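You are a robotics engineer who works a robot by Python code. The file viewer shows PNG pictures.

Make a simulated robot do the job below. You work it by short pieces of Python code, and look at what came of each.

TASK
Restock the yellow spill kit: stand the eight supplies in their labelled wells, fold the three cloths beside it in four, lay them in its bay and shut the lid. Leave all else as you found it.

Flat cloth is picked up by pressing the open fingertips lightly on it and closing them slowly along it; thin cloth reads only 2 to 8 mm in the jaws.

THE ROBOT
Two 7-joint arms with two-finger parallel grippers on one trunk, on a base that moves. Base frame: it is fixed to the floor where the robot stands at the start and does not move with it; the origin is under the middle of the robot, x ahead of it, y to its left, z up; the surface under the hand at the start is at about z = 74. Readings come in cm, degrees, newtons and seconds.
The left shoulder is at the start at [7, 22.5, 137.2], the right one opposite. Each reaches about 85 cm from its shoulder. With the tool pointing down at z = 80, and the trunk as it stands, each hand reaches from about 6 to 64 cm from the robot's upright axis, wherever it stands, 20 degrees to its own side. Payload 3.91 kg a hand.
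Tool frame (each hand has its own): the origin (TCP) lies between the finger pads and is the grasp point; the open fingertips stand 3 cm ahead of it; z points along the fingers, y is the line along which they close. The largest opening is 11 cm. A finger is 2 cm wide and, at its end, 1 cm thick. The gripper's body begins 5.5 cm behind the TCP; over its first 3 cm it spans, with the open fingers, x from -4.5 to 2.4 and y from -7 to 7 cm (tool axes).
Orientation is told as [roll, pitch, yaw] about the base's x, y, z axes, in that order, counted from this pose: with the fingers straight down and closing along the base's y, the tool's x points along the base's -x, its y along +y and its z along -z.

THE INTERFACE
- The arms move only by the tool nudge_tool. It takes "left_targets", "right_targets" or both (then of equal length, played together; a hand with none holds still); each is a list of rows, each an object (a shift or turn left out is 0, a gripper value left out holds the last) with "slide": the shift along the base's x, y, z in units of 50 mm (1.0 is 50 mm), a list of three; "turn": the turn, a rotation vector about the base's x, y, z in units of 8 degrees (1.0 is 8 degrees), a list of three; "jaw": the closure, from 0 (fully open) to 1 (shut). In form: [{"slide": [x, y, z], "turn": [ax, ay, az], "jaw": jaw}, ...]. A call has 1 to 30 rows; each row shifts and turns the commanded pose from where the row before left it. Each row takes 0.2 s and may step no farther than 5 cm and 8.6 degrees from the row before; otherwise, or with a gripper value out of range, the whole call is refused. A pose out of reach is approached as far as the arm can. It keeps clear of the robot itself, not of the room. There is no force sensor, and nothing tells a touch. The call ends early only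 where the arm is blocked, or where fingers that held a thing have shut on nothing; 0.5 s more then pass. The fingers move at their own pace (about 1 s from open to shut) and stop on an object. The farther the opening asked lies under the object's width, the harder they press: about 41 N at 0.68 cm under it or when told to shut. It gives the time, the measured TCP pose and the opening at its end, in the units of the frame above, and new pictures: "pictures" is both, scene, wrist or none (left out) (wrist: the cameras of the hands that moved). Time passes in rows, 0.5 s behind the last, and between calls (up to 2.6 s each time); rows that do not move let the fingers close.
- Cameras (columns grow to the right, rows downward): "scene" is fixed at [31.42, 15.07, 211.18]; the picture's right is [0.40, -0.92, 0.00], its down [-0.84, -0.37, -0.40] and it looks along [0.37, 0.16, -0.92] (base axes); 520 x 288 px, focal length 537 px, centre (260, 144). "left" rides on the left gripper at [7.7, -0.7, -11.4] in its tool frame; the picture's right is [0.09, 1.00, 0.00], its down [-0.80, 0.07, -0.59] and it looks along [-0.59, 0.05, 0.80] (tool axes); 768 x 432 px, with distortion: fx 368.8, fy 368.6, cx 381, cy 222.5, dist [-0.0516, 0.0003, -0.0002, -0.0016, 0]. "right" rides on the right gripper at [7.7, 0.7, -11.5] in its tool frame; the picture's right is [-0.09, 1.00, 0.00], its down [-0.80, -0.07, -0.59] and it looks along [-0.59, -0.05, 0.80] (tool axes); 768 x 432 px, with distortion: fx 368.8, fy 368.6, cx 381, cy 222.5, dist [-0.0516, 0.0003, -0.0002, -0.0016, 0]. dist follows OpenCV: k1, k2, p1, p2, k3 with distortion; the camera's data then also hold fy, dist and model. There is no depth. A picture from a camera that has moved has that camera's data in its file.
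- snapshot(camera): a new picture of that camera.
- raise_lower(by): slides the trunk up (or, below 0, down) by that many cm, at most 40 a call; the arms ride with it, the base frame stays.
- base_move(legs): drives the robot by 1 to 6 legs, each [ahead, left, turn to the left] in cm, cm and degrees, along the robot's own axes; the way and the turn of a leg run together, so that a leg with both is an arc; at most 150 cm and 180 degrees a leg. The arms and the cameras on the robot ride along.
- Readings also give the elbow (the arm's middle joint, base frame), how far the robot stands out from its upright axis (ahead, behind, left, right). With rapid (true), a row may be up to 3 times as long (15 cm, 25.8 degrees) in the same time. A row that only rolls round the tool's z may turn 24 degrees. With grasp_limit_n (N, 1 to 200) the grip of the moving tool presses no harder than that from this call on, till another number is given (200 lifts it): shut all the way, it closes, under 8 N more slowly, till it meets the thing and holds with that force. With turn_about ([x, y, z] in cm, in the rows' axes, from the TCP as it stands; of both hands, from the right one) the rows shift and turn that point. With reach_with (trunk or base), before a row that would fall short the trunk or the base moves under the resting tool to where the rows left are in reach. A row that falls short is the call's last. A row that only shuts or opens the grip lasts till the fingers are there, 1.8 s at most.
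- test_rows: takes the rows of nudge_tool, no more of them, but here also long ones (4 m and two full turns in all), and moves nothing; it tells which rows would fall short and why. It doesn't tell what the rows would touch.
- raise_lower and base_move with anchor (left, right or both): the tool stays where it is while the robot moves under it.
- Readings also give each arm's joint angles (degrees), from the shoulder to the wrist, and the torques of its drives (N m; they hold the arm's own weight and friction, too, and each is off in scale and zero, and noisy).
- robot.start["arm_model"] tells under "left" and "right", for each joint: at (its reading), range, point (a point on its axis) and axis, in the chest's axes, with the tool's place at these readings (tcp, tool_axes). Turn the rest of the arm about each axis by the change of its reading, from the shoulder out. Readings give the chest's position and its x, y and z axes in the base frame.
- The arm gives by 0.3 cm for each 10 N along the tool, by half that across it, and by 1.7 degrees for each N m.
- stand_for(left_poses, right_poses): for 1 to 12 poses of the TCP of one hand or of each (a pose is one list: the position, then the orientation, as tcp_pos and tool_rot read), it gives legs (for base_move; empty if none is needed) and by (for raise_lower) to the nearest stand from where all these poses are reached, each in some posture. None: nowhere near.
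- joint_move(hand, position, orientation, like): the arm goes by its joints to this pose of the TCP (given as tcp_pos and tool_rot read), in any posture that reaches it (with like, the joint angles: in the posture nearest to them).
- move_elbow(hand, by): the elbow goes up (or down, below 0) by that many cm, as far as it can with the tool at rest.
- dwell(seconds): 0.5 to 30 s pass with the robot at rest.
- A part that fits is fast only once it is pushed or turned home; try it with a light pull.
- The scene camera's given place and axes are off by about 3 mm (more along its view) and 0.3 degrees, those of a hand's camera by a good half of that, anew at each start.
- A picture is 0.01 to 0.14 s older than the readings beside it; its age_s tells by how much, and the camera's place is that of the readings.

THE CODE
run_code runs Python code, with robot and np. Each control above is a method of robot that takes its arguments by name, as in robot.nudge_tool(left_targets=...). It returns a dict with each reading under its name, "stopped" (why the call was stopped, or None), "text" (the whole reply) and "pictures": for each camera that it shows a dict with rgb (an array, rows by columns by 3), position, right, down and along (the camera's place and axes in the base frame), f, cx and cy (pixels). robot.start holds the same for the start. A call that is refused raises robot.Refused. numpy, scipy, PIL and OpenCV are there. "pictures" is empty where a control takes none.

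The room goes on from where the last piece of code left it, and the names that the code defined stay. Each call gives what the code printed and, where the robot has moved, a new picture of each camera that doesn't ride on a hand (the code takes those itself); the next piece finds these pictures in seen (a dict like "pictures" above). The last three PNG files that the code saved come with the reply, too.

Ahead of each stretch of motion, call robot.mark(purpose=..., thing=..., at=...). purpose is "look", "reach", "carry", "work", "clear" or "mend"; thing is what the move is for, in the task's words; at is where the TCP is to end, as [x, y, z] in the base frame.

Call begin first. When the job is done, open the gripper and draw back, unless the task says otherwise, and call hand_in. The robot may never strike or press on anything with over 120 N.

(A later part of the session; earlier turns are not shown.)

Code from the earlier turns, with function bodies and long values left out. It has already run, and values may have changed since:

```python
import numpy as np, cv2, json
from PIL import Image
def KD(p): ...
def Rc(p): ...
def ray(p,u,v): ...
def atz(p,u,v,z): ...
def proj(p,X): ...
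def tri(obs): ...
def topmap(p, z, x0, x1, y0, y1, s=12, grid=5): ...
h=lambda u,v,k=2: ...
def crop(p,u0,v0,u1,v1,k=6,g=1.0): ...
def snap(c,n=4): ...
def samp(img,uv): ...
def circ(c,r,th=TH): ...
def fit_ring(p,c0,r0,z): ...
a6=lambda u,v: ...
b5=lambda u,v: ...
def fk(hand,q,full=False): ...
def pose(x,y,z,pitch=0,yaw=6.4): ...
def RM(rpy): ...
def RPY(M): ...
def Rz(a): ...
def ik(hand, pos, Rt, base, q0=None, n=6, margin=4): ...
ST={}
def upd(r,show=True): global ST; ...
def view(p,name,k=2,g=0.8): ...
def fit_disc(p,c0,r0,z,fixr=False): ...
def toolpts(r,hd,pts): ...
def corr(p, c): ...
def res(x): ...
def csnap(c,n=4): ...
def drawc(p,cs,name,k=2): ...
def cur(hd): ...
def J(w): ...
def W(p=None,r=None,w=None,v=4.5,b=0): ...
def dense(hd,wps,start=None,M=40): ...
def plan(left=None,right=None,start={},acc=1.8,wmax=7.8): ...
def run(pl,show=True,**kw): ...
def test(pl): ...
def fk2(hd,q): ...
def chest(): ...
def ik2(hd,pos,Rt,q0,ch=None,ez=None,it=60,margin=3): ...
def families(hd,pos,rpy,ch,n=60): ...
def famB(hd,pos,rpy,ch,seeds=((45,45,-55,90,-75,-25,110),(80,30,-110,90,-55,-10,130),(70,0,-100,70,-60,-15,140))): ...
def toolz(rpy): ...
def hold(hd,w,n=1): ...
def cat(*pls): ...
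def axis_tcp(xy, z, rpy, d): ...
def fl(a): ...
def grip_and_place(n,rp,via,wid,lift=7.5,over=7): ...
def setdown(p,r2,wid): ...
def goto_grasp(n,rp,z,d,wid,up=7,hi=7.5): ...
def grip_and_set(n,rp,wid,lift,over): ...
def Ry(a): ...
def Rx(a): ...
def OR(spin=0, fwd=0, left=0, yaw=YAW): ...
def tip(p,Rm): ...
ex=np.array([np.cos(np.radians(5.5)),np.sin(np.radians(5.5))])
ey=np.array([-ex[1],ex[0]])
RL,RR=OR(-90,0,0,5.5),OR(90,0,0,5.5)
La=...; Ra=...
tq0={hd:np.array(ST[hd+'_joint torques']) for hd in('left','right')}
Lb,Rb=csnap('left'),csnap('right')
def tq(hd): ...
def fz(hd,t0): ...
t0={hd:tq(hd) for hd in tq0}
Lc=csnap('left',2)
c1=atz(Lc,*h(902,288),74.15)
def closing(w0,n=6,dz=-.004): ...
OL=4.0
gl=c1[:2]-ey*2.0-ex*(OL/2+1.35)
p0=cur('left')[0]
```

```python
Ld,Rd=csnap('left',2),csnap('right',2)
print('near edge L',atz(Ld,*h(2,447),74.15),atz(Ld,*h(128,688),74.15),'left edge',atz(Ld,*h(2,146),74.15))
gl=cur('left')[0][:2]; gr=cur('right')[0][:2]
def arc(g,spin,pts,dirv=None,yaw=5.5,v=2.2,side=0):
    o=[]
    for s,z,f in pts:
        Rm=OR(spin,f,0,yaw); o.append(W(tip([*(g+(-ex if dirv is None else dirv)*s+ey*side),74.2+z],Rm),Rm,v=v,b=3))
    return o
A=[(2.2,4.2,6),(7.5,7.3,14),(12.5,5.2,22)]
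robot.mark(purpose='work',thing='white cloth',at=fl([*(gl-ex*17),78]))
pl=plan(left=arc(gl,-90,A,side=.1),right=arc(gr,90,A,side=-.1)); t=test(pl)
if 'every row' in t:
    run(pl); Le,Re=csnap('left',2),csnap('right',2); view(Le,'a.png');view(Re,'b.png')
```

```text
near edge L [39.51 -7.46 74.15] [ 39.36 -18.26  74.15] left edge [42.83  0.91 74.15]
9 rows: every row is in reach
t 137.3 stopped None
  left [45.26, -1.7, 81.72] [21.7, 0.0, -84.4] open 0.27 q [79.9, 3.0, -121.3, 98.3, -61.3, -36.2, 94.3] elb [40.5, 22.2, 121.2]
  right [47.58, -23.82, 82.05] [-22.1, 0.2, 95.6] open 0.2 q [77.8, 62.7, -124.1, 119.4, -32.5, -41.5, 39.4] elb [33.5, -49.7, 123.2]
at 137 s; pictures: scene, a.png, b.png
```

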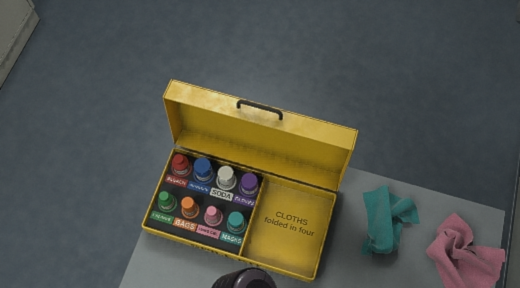

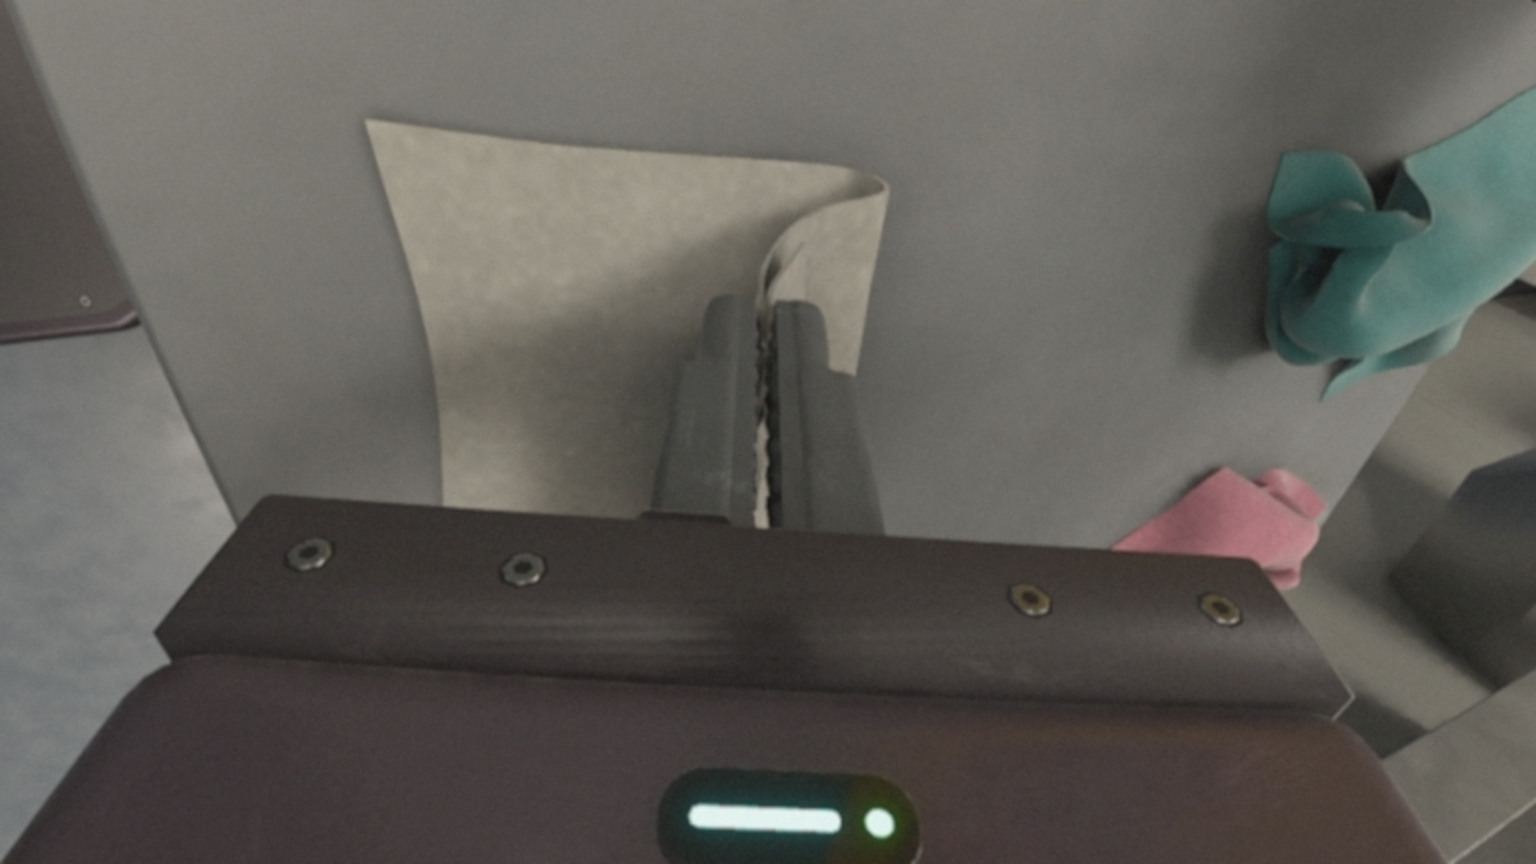

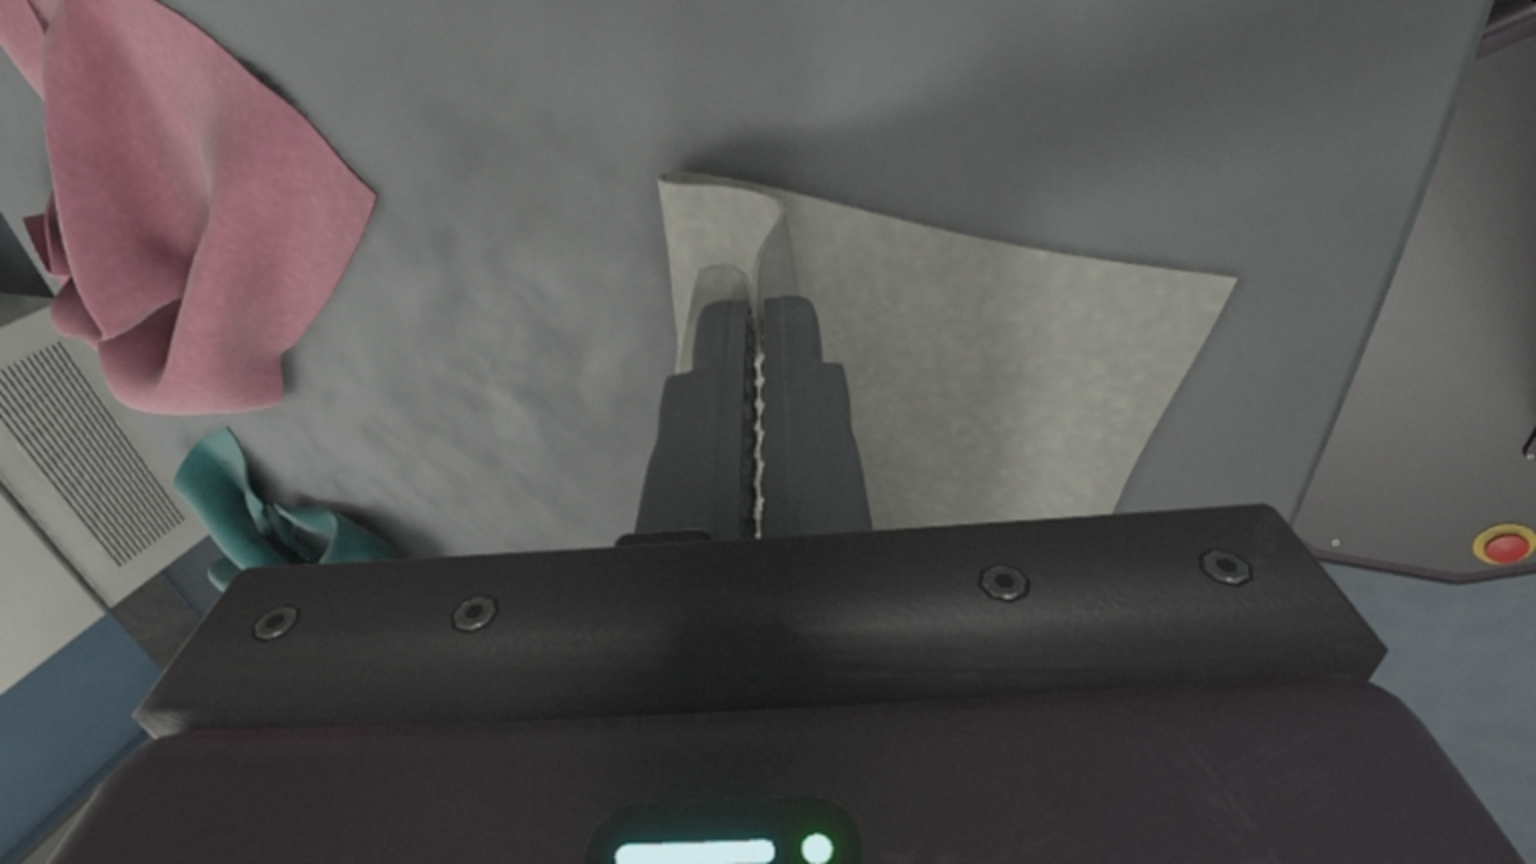

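```python
ZT=74.0
nl=atz(Le,*h(365,120),74.15)[:2]; nr=atz(Re,*h(1238,278),74.15)[:2]; print(nl,nr,np.linalg.norm(nl-nr))
for z in (20,25,30): print('base',z,atz(Le,*h(135,320),z),atz(Le,*h(0,340),z),atz(Re,*h(1455,580),z),atz(Re,*h(1300,562),z),atz(Re,*h(1480,55),z))
dv=(nl-nr)/np.linalg.norm(nl-nr); fx=np.array([dv[1],-dv[0]]); yw=np.degrees(np.arctan2(fx[1],fx[0])); print(yw)
tl=nl+fx*4.8-dv*1.5; tr=nr+fx*4.6+dv*2.0; print(tl,tr,np.linalg.norm(tl-tr),np.linalg.norm(gl-gr))
RL2,RR2=OR(-90,22,0,yw),OR(90,22,0,yw)
pl=plan(left=[W(tip([*(tl+fx*.8),76.6],RL2),RL2,v=2,b=1),W(tip([*tl,75.3],RL2),v=1.2)],right=[W(tip([*(tr+fx*.8),76.6],RR2),RR2,v=2,b=1),W(tip([*tr,75.3],RR2),v=1.2)])
t=test(pl)
if 'every row' in t:
    run(pl,False); run({'left_targets':[{'jaw':J(1.8)}],'right_targets':[{'jaw':J(1.8)}]})
    view(csnap('left',2),'a.png');view(csnap('right',2),'b.png')
```

```text
[38.35  1.18] [ 38.87 -24.84] 26.031173080584868
base 20 [ 14.72 -30.17  20.  ] [  4.33 -31.77  20.  ] [-6.32 24.15 20.  ] [ 7.96 26.88 20.  ] [ 15.73 -23.69  20.  ]
base 25 [ 16.43 -27.7   25.  ] [  6.76 -29.19  25.  ] [-2.89 20.27 25.  ] [10.4  22.81 25.  ] [ 17.64 -24.27  25.  ]
base 30 [ 18.13 -25.23  30.  ] [  9.19 -26.61  30.  ] [ 0.53 16.39 30.  ] [12.84 18.75 30.  ] [ 19.54 -24.84  30.  ]
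1.1454510756765657
[43.18 -0.22] [ 43.43 -22.75] 22.532060722163703 21.836229070056945
5 rows: every row is in reach
t 139.6 stopped None
  left [42.02, -0.24, 78.1] [22.1, 0.5, -88.7] open 1.77 q [76.8, 3.5, -128.1, 99.9, -53.8, -41.5, 89.7] elb [40.1, 22.5, 119.6]
  right [42.3, -22.72, 78.04] [-21.9, 0.3, 91.1] open 1.8 q [66.0, 59.6, -124.0, 119.0, -22.3, -51.0, 38.7] elb [33.5, -48.9, 119.9]
at 140 s; pictures: scene, a.png, b.png
```

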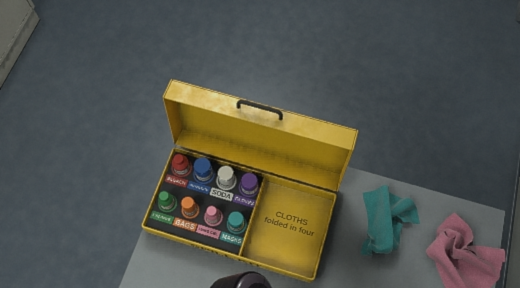

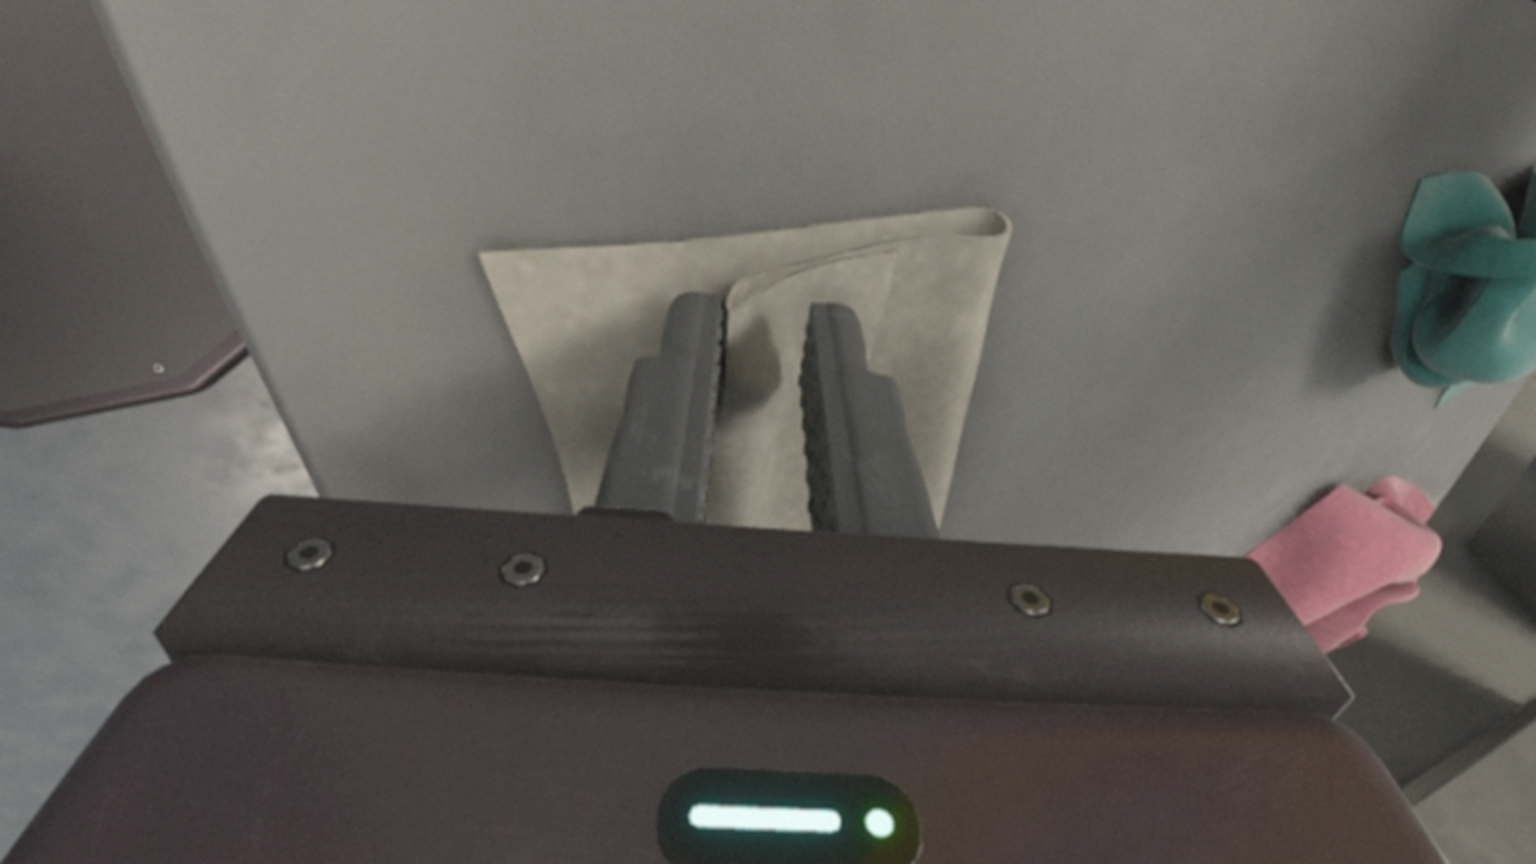

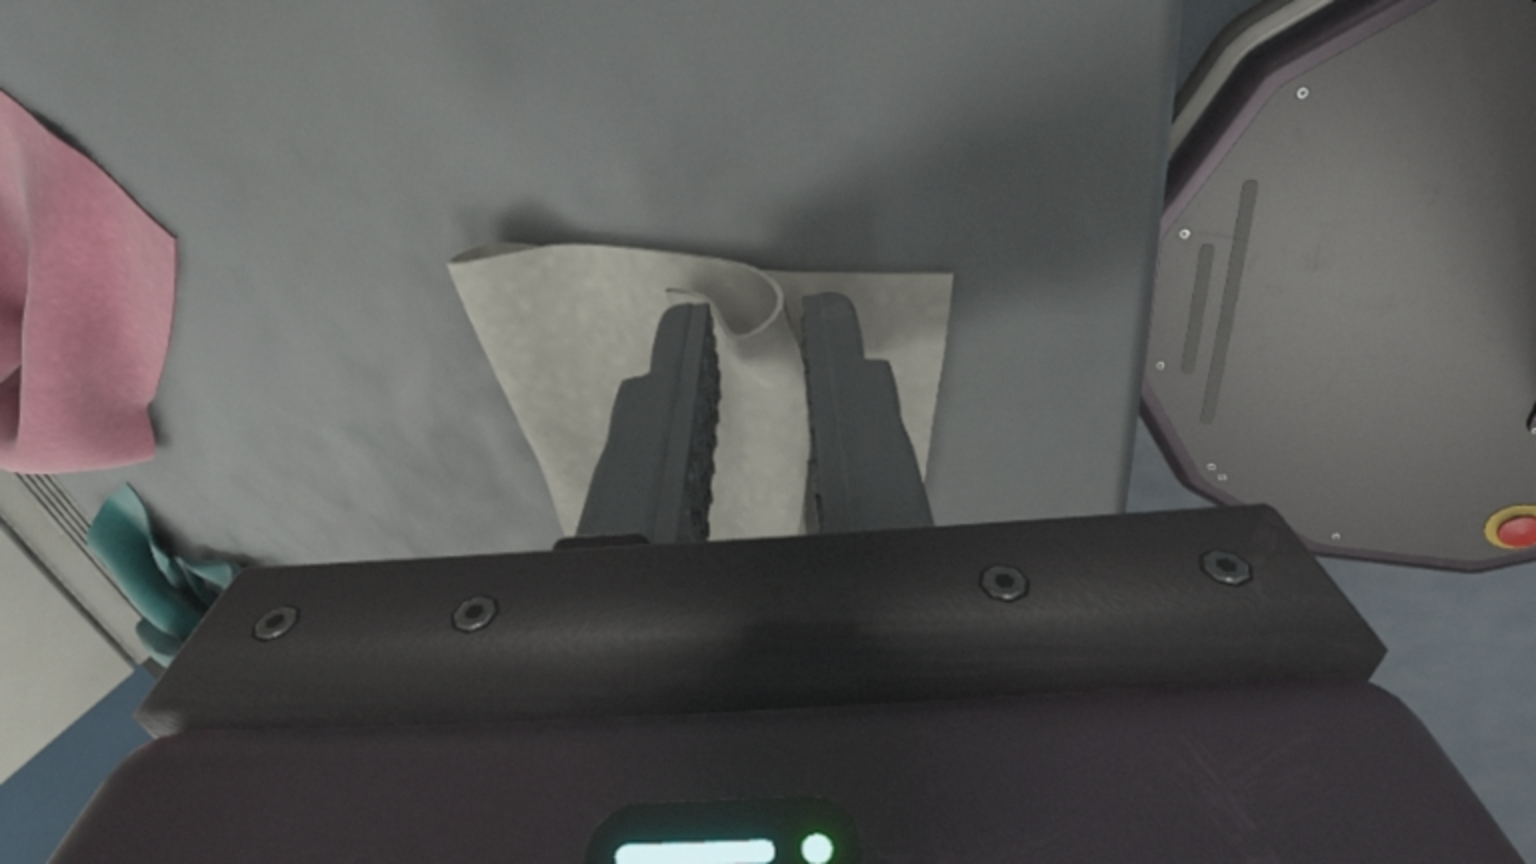

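```python
RL3,RR3=OR(-90,8,0,yw),OR(90,8,0,yw)
pl=plan(left=[W(tip([*(tl-fx*1.5),74.9],RL3),RL3,v=1,b=.5),W(tip([*(tl-fx*4.0),74.85],RL3),v=1)],right=[W(tip([*(tr-fx*1.5),74.9],RR3),RR3,v=1,b=.5),W(tip([*(tr-fx*4.0),74.85],RR3),v=1)])
t=test(pl)
if 'every row' in t:
    run(pl); view(csnap('left',2),'a.png');view(csnap('right',2),'b.png')
```

```text
6 rows: every row is in reach
t 142.0 stopped None
  left [38.71, -0.32, 77.81] [7.9, -0.3, -89.0] open 1.77 q [76.8, 6.2, -125.1, 100.2, -54.9, -27.1, 86.7] elb [39.9, 23.9, 119.6]
  right [39.09, -22.85, 77.76] [-8.1, -0.2, 91.1] open 1.8 q [65.4, 58.5, -117.3, 118.1, -43.7, -39.1, 52.2] elb [34.0, -48.4, 119.6]
at 142 s; pictures: scene, a.png, b.png
```

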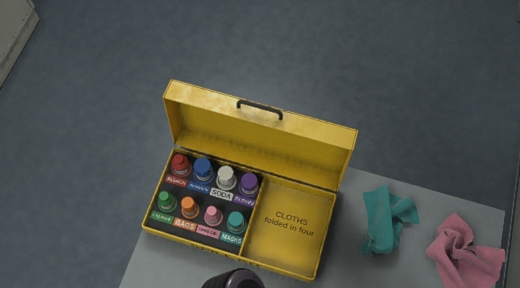

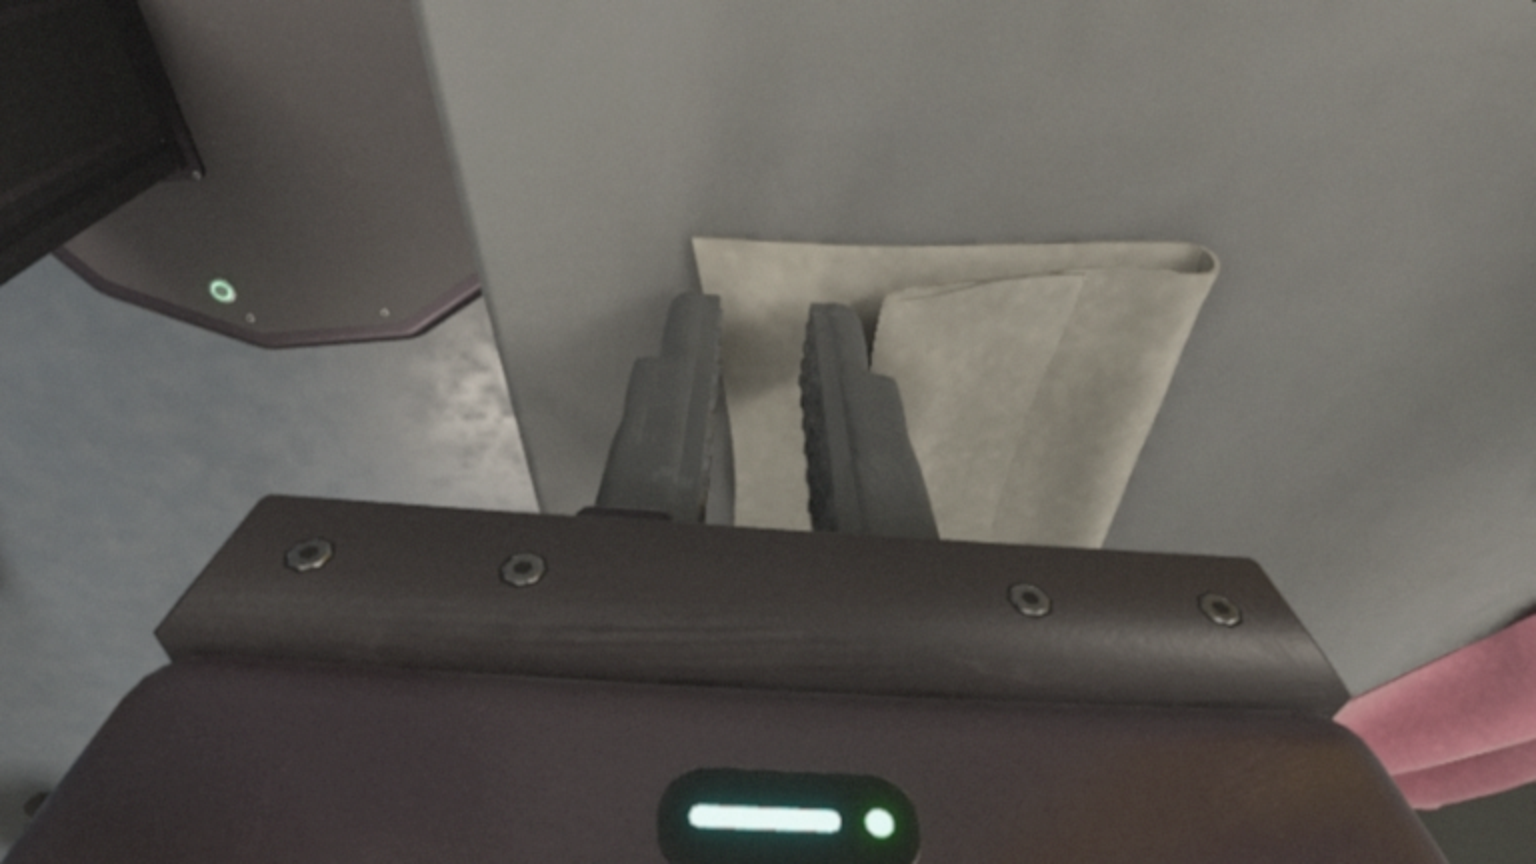

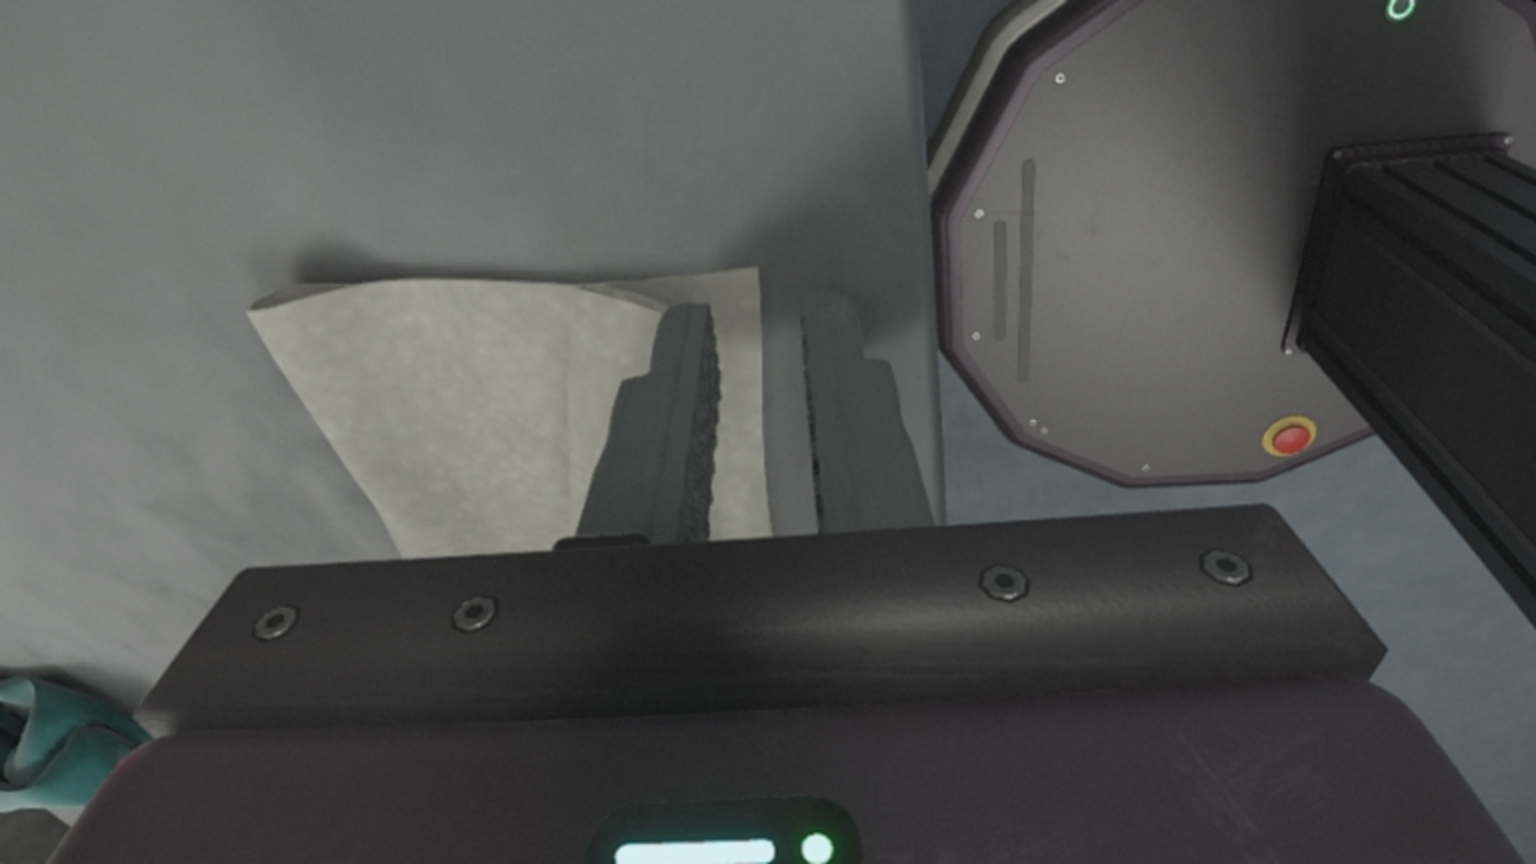

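```python
Lf,Rf=csnap('left',6),csnap('right',6)
def enh(im,lo=60,hi=200):
    a=np.asarray(im).astype(float); return Image.fromarray(np.clip((a-lo)/(hi-lo)*255,0,255).astype(np.uint8))
a=topmap(Lf,74.4,33,56,-16,5,s=34);b=topmap(Rf,74.4,33,56,-29,-8,s=34)
im=Image.new('RGB',(a.width*2,a.height));im.paste(enh(a,50,190),(0,0));im.paste(enh(b,40,170),(a.width,0));im.save('a.png')
```

```text
at 142 s; pictures: a.png
```

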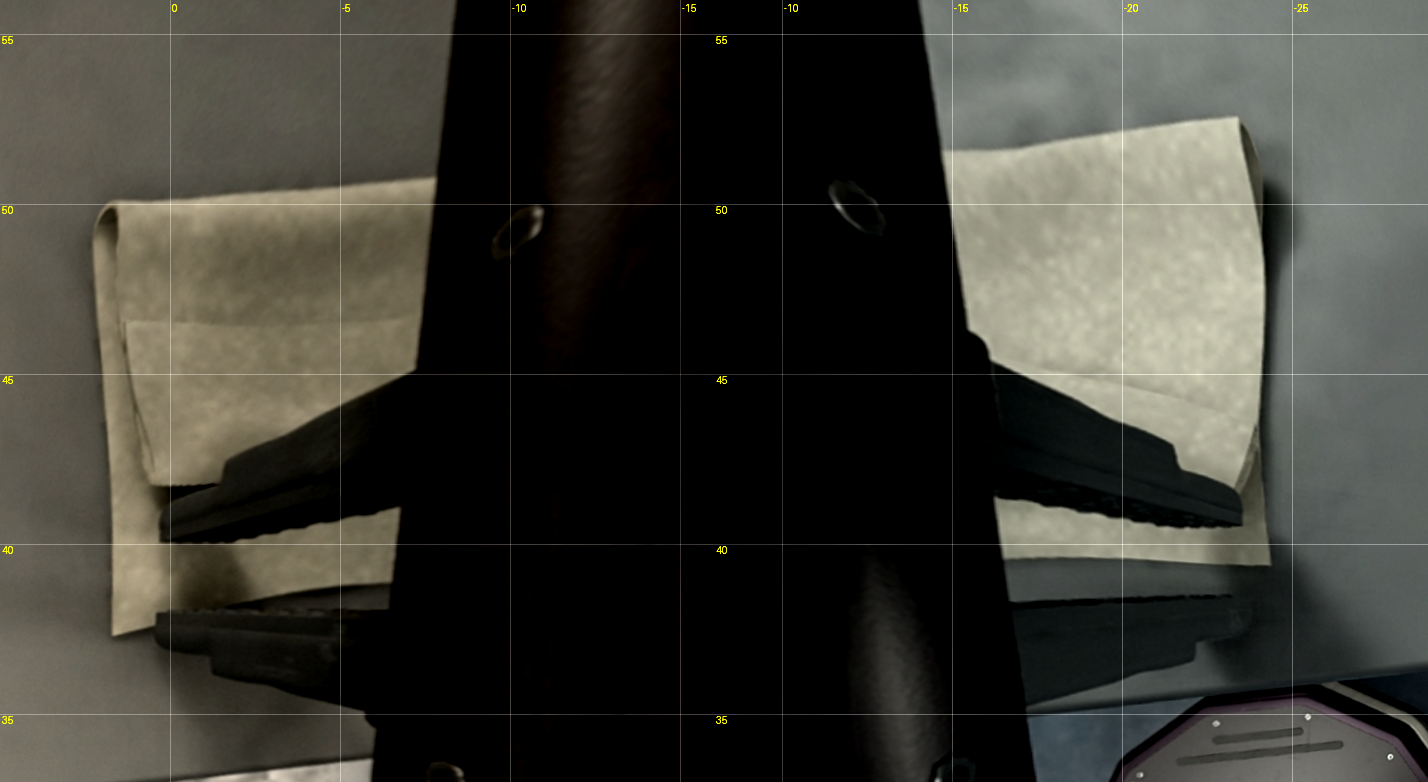

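```python
def U(a): return np.array([np.cos(np.radians(a)),np.sin(np.radians(a))])
def pairW(c,ang,half,z,fwd=0,out=0,w=None,v=3,b=0):
    # both fingertips: centre c, lead direction ang, left hand +half to its left; out leans the wrists apart
    n=U(ang+90); o=[]
    for s in(1,-1):
        Rm=OR(-90*s,fwd,-out*s,ang); o.append(W(tip([*(np.array(c)+n*half*s),z],Rm),Rm,w,v=v,b=b))
    return o
def pplan(seq,**k): return plan(left=[s[0] for s in seq],right=[s[1] for s in seq],**k)
cS=np.array([50.65,-10.8])
for th in(-40,-55):
    cen=np.array([52.,-8]); u=U(th)
    seq=[pairW(cS,5.6,10.9,78),pairW(cS,5.6,10.9,74.2,-4),pairW(cS-[4,0],-10,10.9,88,b=3),pairW(cen-u*6,th,10.9,87,b=2),pairW(cen+u*4.5,th,10.9,75,-25),pairW(cen+u*7,th,10.9,80,-15)]
    print(th);test(pplan(seq))
    for out in(0,10,20):
        test(pplan([pairW(cS,5.6,10.9,80),pairW(cen,th+90,9,80,0,out),pairW(cen,th+90,4.8,74.2,0,out),pairW(cen,th+90,4.8,88,0,out),pairW(cen,6.5,4.8,92,0,out)]))
```

```text
-40
24 rows: left hand would fall short: row 19, 20, 21, 22 (row 19: the arm would meet the robot's body; short by 1.6 cm and 2.0 degrees; no clear posture reaches the last pose from here; it does with the base 7.1 cm ahead and -7.1 to the left; it does with the tool turned by [2.0, -29.0, -5.0] degrees about the base axes; with reach_with the robot looks for a place from which the rows are in reach)
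25 rows: left hand would fall short: row 20 (row 20: the arm would meet the other arm; short by 0.5 cm and 4.0 degrees; another posture of the arm reaches the last pose; with reach_with the robot looks for a place from which the rows are in reach)
25 rows: every row is in reach
26 rows: every row is in reach
-55
26 rows: left hand would fall short: row 20, 21, 22, 23, 24 (row 20: the arm would meet the robot's body; short by 0.4 cm and 1.0 degrees; no clear posture reaches the last pose from here; it does with the base 7.1 cm ahead and -7.1 to the left and the trunk moved by -15.0; with reach_with the robot looks for a place from which the rows are in reach)
21 rows: every row is in reach
21 rows: every row is in reach
22 rows: every row is in reach
at 142 s; pictures: scene
```

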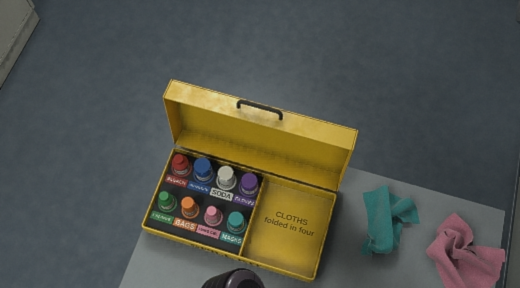

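```python
for cen,th,f in(((50.5,-3),-40,-18),((51,-4),50,-18),((51,-6),50,-25),((51,-4),60,-20)):
    cen=np.array(cen); u=U(th); a2=th+90 if th<0 else th-90
    seq=[pairW(cS,5.6,10.9,78),pairW(cS,5.6,10.9,74.2,-4),pairW(cS-[4,0],5.6+th*.2,10.9,88,b=3),pairW(cen-u*6,th,10.9,87,b=2),pairW(cen+u*4.5,th,10.9,75,f),pairW(cen+u*7,th,10.9,80,-10),
     pairW(cen,a2,8,82,0,12),pairW(cen,a2,4.8,74.2,0,12)]
    print(cen,th,f);test(pplan(seq))
```

```text
[50.5 -3. ] -40 -18
40 rows: left hand would fall short: row 11, 12, 13 (row 11: the arm would meet the robot's body; short by 3.4 cm and 4.0 degrees; another posture of the arm reaches the last pose; with reach_with the robot looks for a place from which the rows are in reach)
[51 -4] 50 -18
39 rows: right hand would fall short: row 11 (row 11: joint 3 at its end (1 is at the shoulder); short by 1.3 cm and 1.0 degrees; another posture of the arm reaches the last pose; with reach_with the robot looks for a place from which the rows are in reach)
[51 -6] 50 -25
39 rows: right hand would fall short: row 11 (row 11: joint 3 at its end (1 is at the shoulder); short by 2.9 cm and 2.0 degrees; another posture of the arm reaches the last pose; with reach_with the robot looks for a place from which the rows are in reach)
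[51 -4] 60 -20
40 rows: right hand would fall short: row 11, 12 (row 11: joint 3 at its end (1 is at the shoulder); short by 1.5 cm and 2.0 degrees; another posture of the arm reaches the last pose; with reach_with the robot looks for a place from which the rows are in reach)
at 142 s; pictures: scene
```

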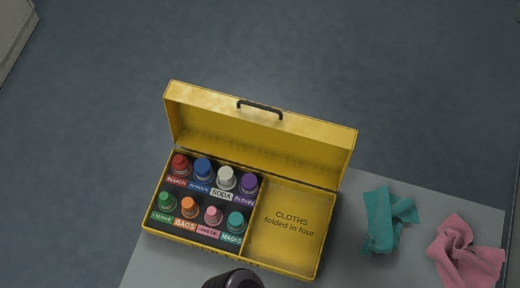

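```python
for cen,th,f in(((50.5,-8),50,-12),((50,-9),45,-18),((50,-5),50,-10),((50,-2),-45,-10)):
    cen=np.array(cen); u=U(th); a2=th+90 if th<0 else th-90
    seq=[pairW(cS,5.6,10.9,78),pairW(cS,5.6,10.9,74.2,-4),pairW(cS-[4,0],5.6+th*.2,10.9,88,b=3),pairW(cen-u*6,th,10.9,87,b=2),pairW(cen+u*4.5,th,10.9,75,f),pairW(cen+u*6,th,10.9,79,-5),
     pairW(cen,a2,8,82,0,12),pairW(cen,a2,4.8,74.2,0,12)]
    print(cen,th,f);test(pplan(seq))
```

```text
[50.5 -8. ] 50 -12
38 rows: every row is in reach
[50 -9] 45 -18
38 rows: every row is in reach
[50 -5] 50 -10
38 rows: every row is in reach
[50 -2] -45 -10
40 rows: every row is in reach
at 142 s; pictures: scene
```

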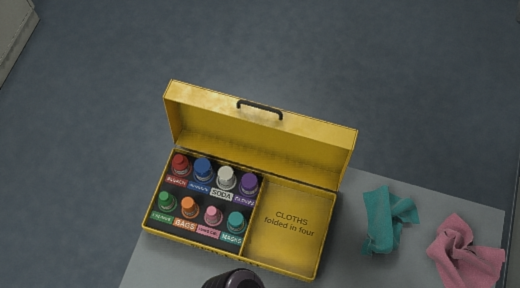

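```python
gl=np.array([49.5,0.0]);gr=np.array([51.7,-21.6]); RL,RR=OR(-90,-4,0,5.6),OR(90,-4,0,5.6)
robot.mark(purpose='mend',thing='white cloth',at=fl([*gl,77]))
pl=plan(left=[W(cur('left')[0]+[0,0,3],None,1.8,b=1.5),W(tip([*gl,77.5],RL),RL,3.5,b=1.5),W(tip([*gl,75.4],RL),v=1.5)],right=[W(cur('right')[0]+[0,0,3],None,1.8,b=1.5),W(tip([*gr,77.5],RR),RR,3.5,b=1.5),W(tip([*gr,75.4],RR),v=1.5)])
run(pl,False); Lg,Rg=csnap('left',2),csnap('right',2); view(Lg,'a.png');view(Rg,'b.png')
```

```text
at 144 s; pictures: scene, a.png, b.png
```

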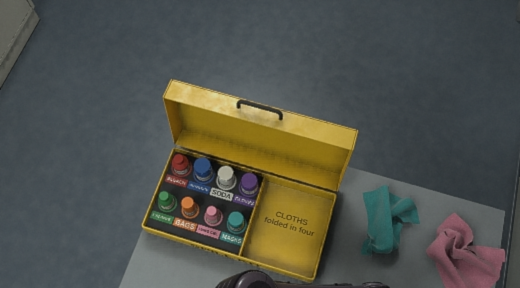

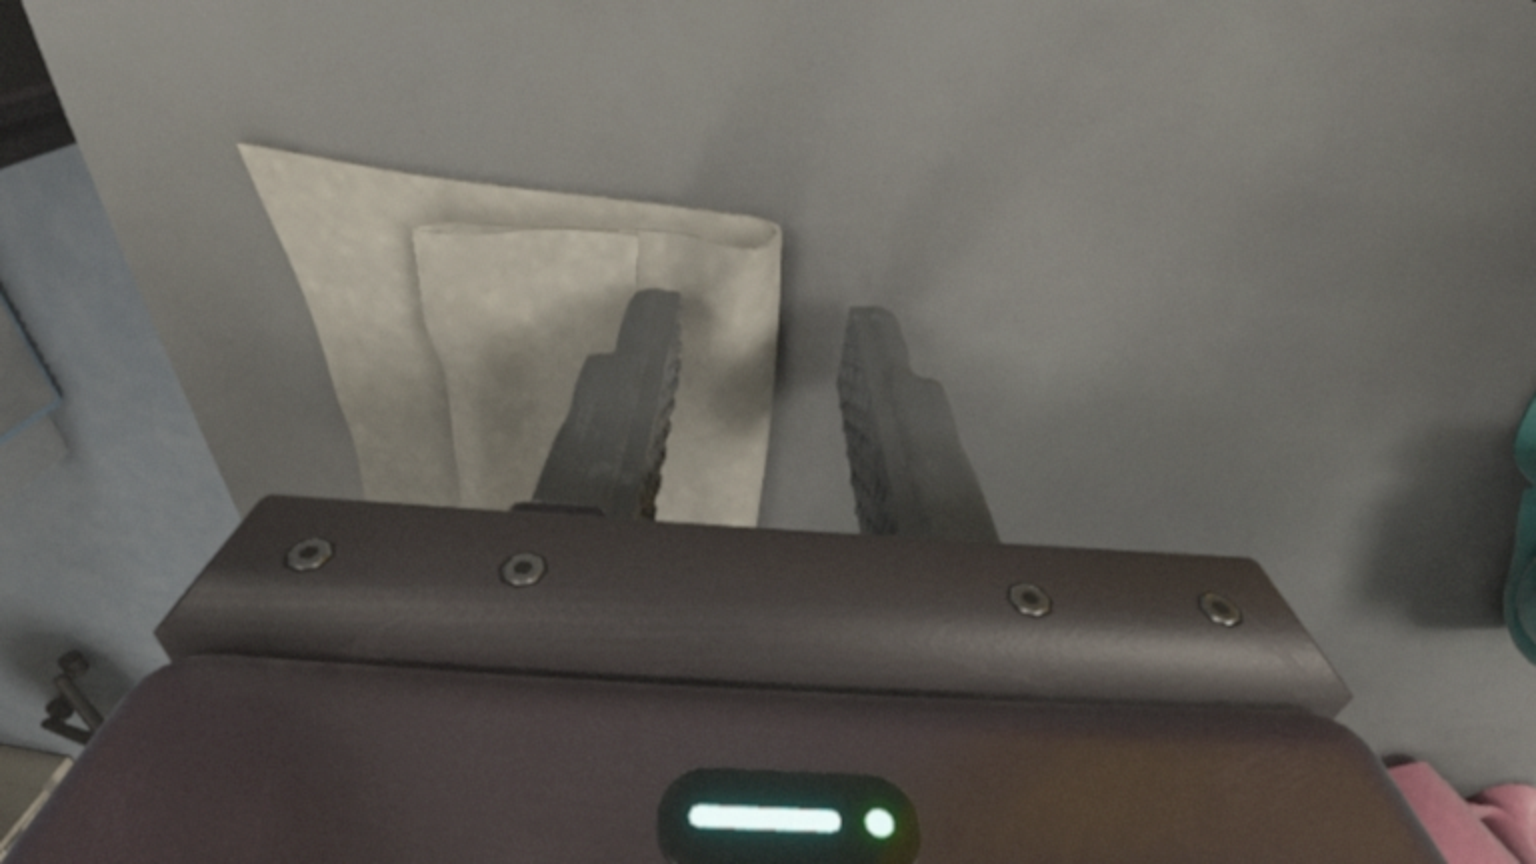

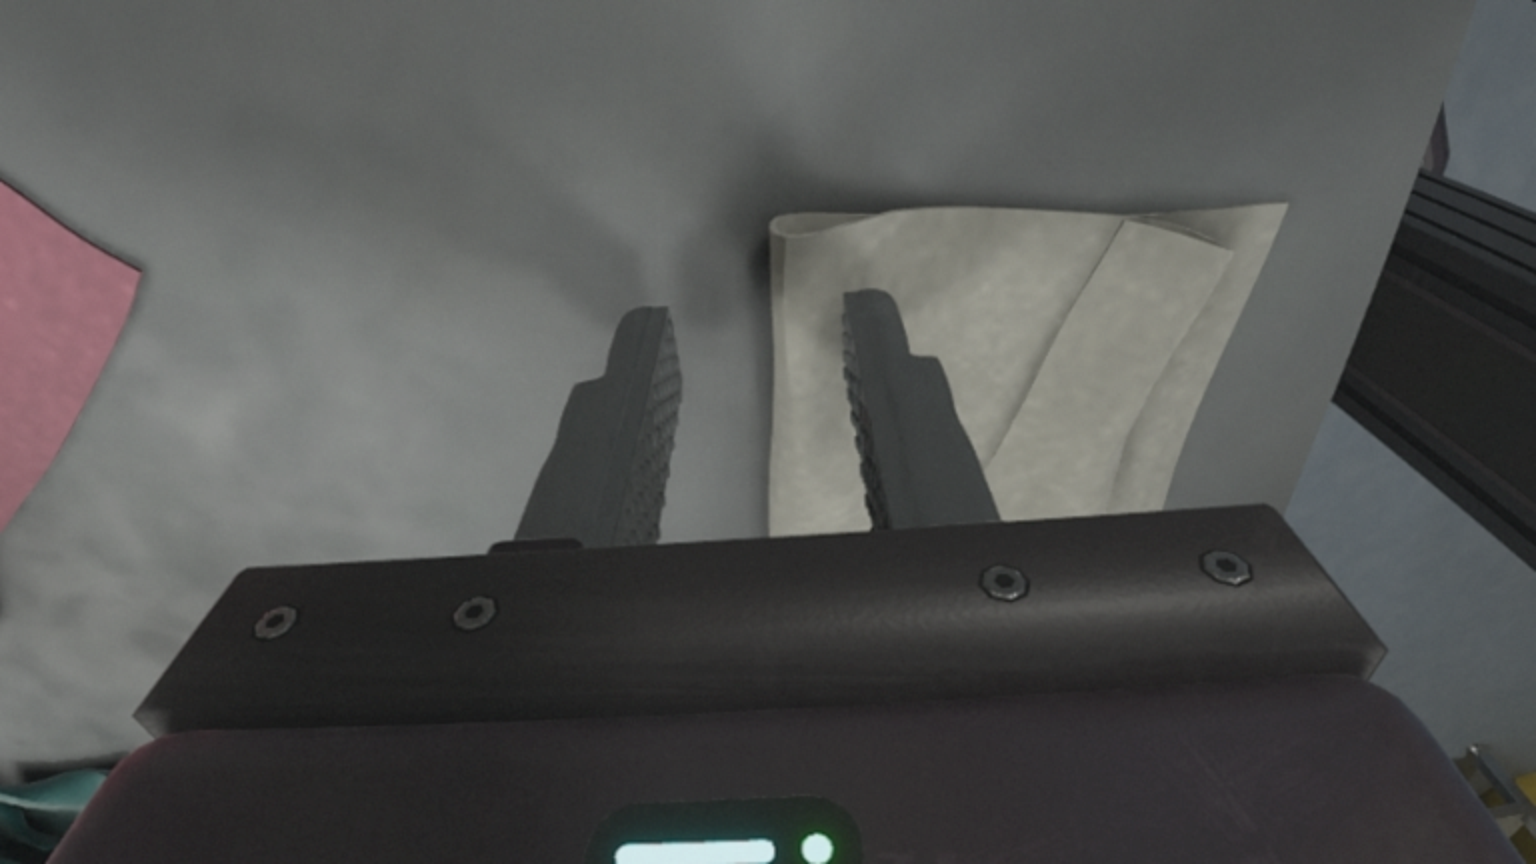

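```python
print(atz(Rg,*h(773,330),74.5),atz(Lg,*h(636,280),74.5),atz(Lg,*h(779,320),74.5))
gr=np.array([51.05,-21.7]); gl=np.array([49.55,0.0])
def press(gl,gr,RL,RR,z=73.95,v=1):
    t0={hd:tq(hd) for hd in('left','right')}
    run(plan(left=[W(tip([*gl,z],RL),RL,v=v)] if gl is not None else None,right=[W(tip([*gr,z],RR),RR,v=v)] if gr is not None else None),False)
    print('press',[(round(ST[hd+'_tcp_pos'][2],2),fz(hd,t0[hd])) for hd in t0],ST['stopped'])
def pinch(wl,wr,n=5):
    pl={}
    if wl: pl['left_targets']=closing(wl,n)
    if wr: pl['right_targets']=closing(wr,n)
    t_=ST['time']; run(pl,False); print('pinch',ST['left_opening'],ST['right_opening'],round(ST['time']-t_,1),ST['stopped'])
press(gl,gr,RL,RR); pinch(3.5,3.5)
view(csnap('left',2),'a.png');view(csnap('right',2),'b.png')
```

```text
[ 51.2  -21.39  74.5 ] [46.35  0.3  74.5 ] [49.74  0.02 74.5 ]
press [(77.19, 5.6), (77.16, 6.9)] None
pinch 0.27 0.24 3.0 None
at 148 s; pictures: scene, a.png, b.png
```

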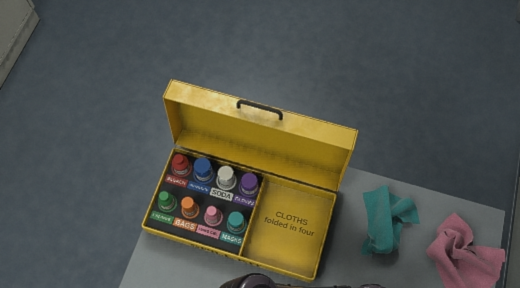

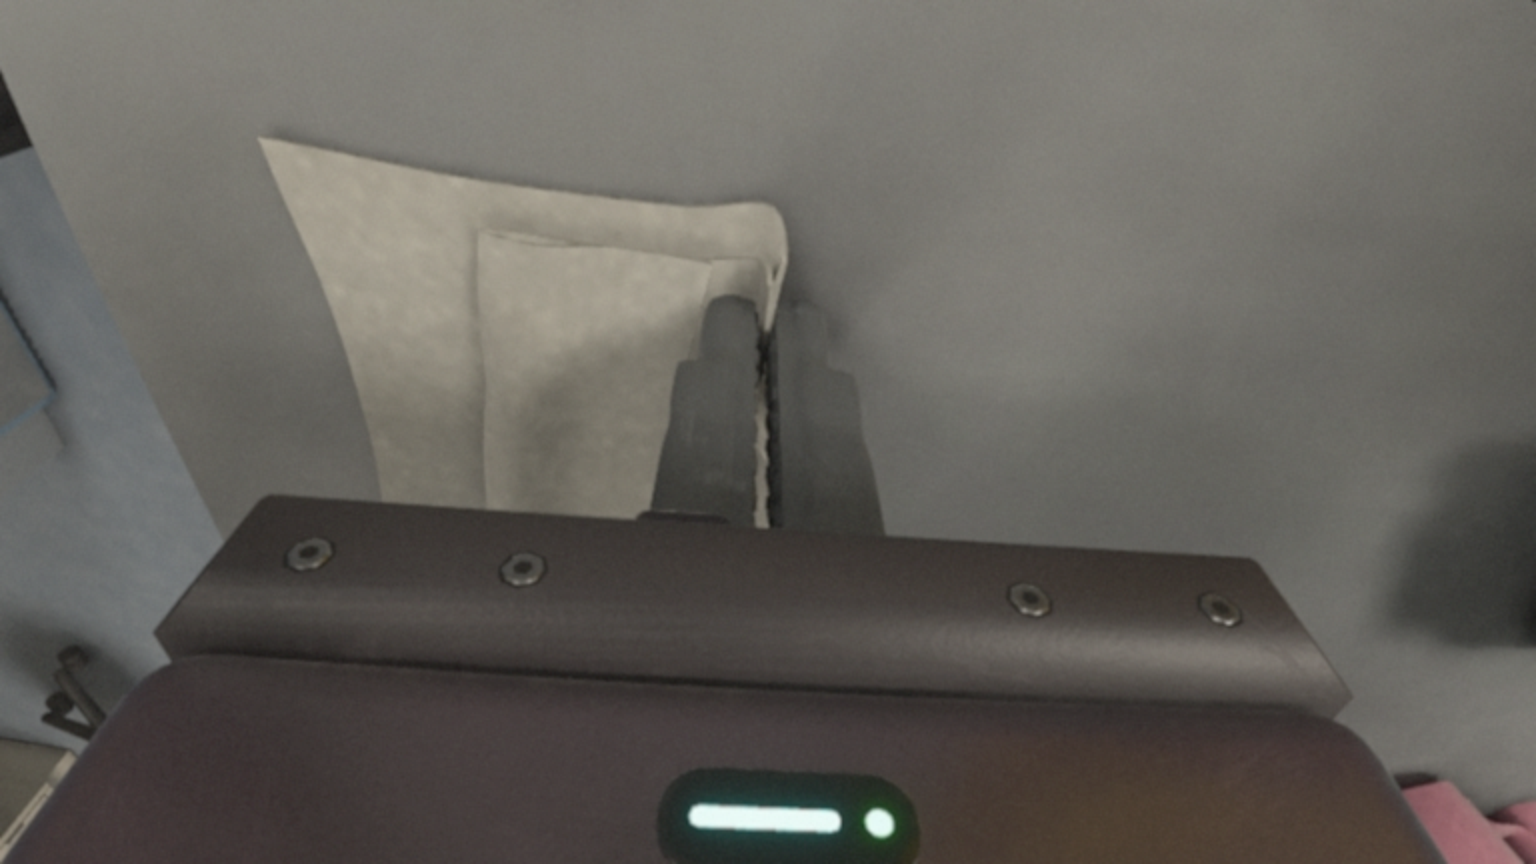

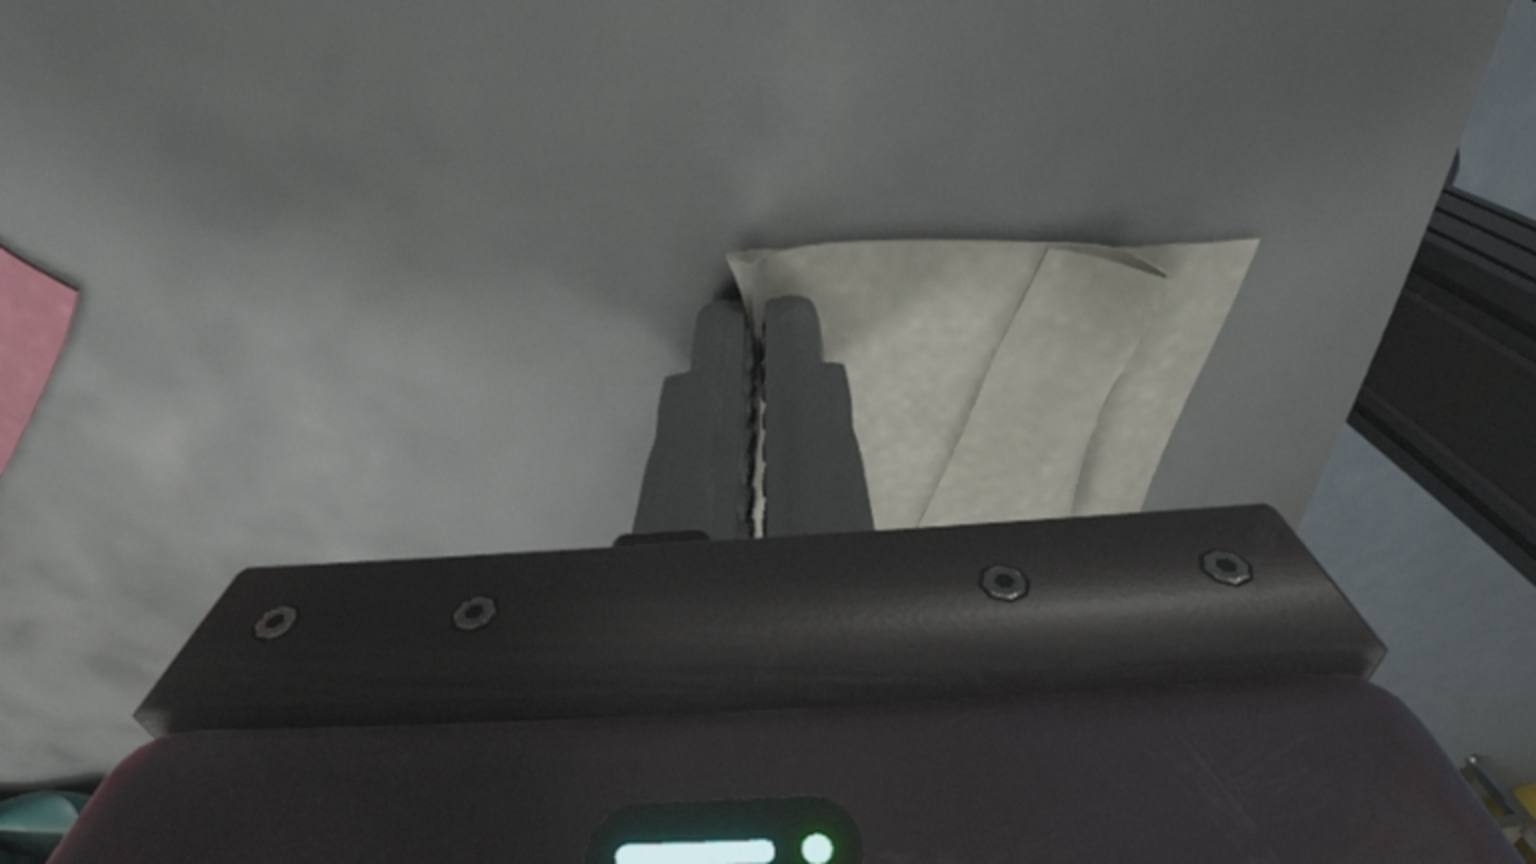

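```python
def tips(hd): p,Rm=cur(hd); return p+3*Rm[:,2]
def pairstate():
    a,b=tips('left'),tips('right'); d=(a-b)[:2]; return (a+b)[:2]/2,np.degrees(np.arctan2(d[1],d[0]))-90,np.linalg.norm(d)/2
c0,a0,hf=pairstate(); print(c0,a0,hf)
cen=np.array([50.,-9]);th=45;u=U(th)
seq=[pairW(c0-U(a0)*2,a0,hf+.1,82,b=3),pairW(c0-U(a0)*4,a0+5,hf+.2,89,b=3),pairW(cen-u*6.5,th,hf+.2,89.5)]
pl=pplan(seq); t=test(pl)
if 'every row' in t:
    run(pl); view(csnap('left',2),'a.png');view(csnap('right',2),'b.png')
```

```text
[ 50.3  -10.96] 4.262141254743284 10.71116845332205
12 rows: every row is in reach
t 150.5 stopped None
  left [37.66, -5.75, 92.21] [0.2, 0.2, -44.9] open 0.24 q [90.8, 1.1, -108.4, 108.2, -72.5, -5.1, 145.2] elb [41.3, 21.1, 127.7]
  right [53.06, -21.33, 92.17] [0.0, -0.3, 134.7] open 0.24 q [90.0, 50.0, -107.5, 106.2, -73.0, -4.7, 16.9] elb [39.1, -45.0, 127.3]
at 152 s; pictures: scene, a.png, b.png
```

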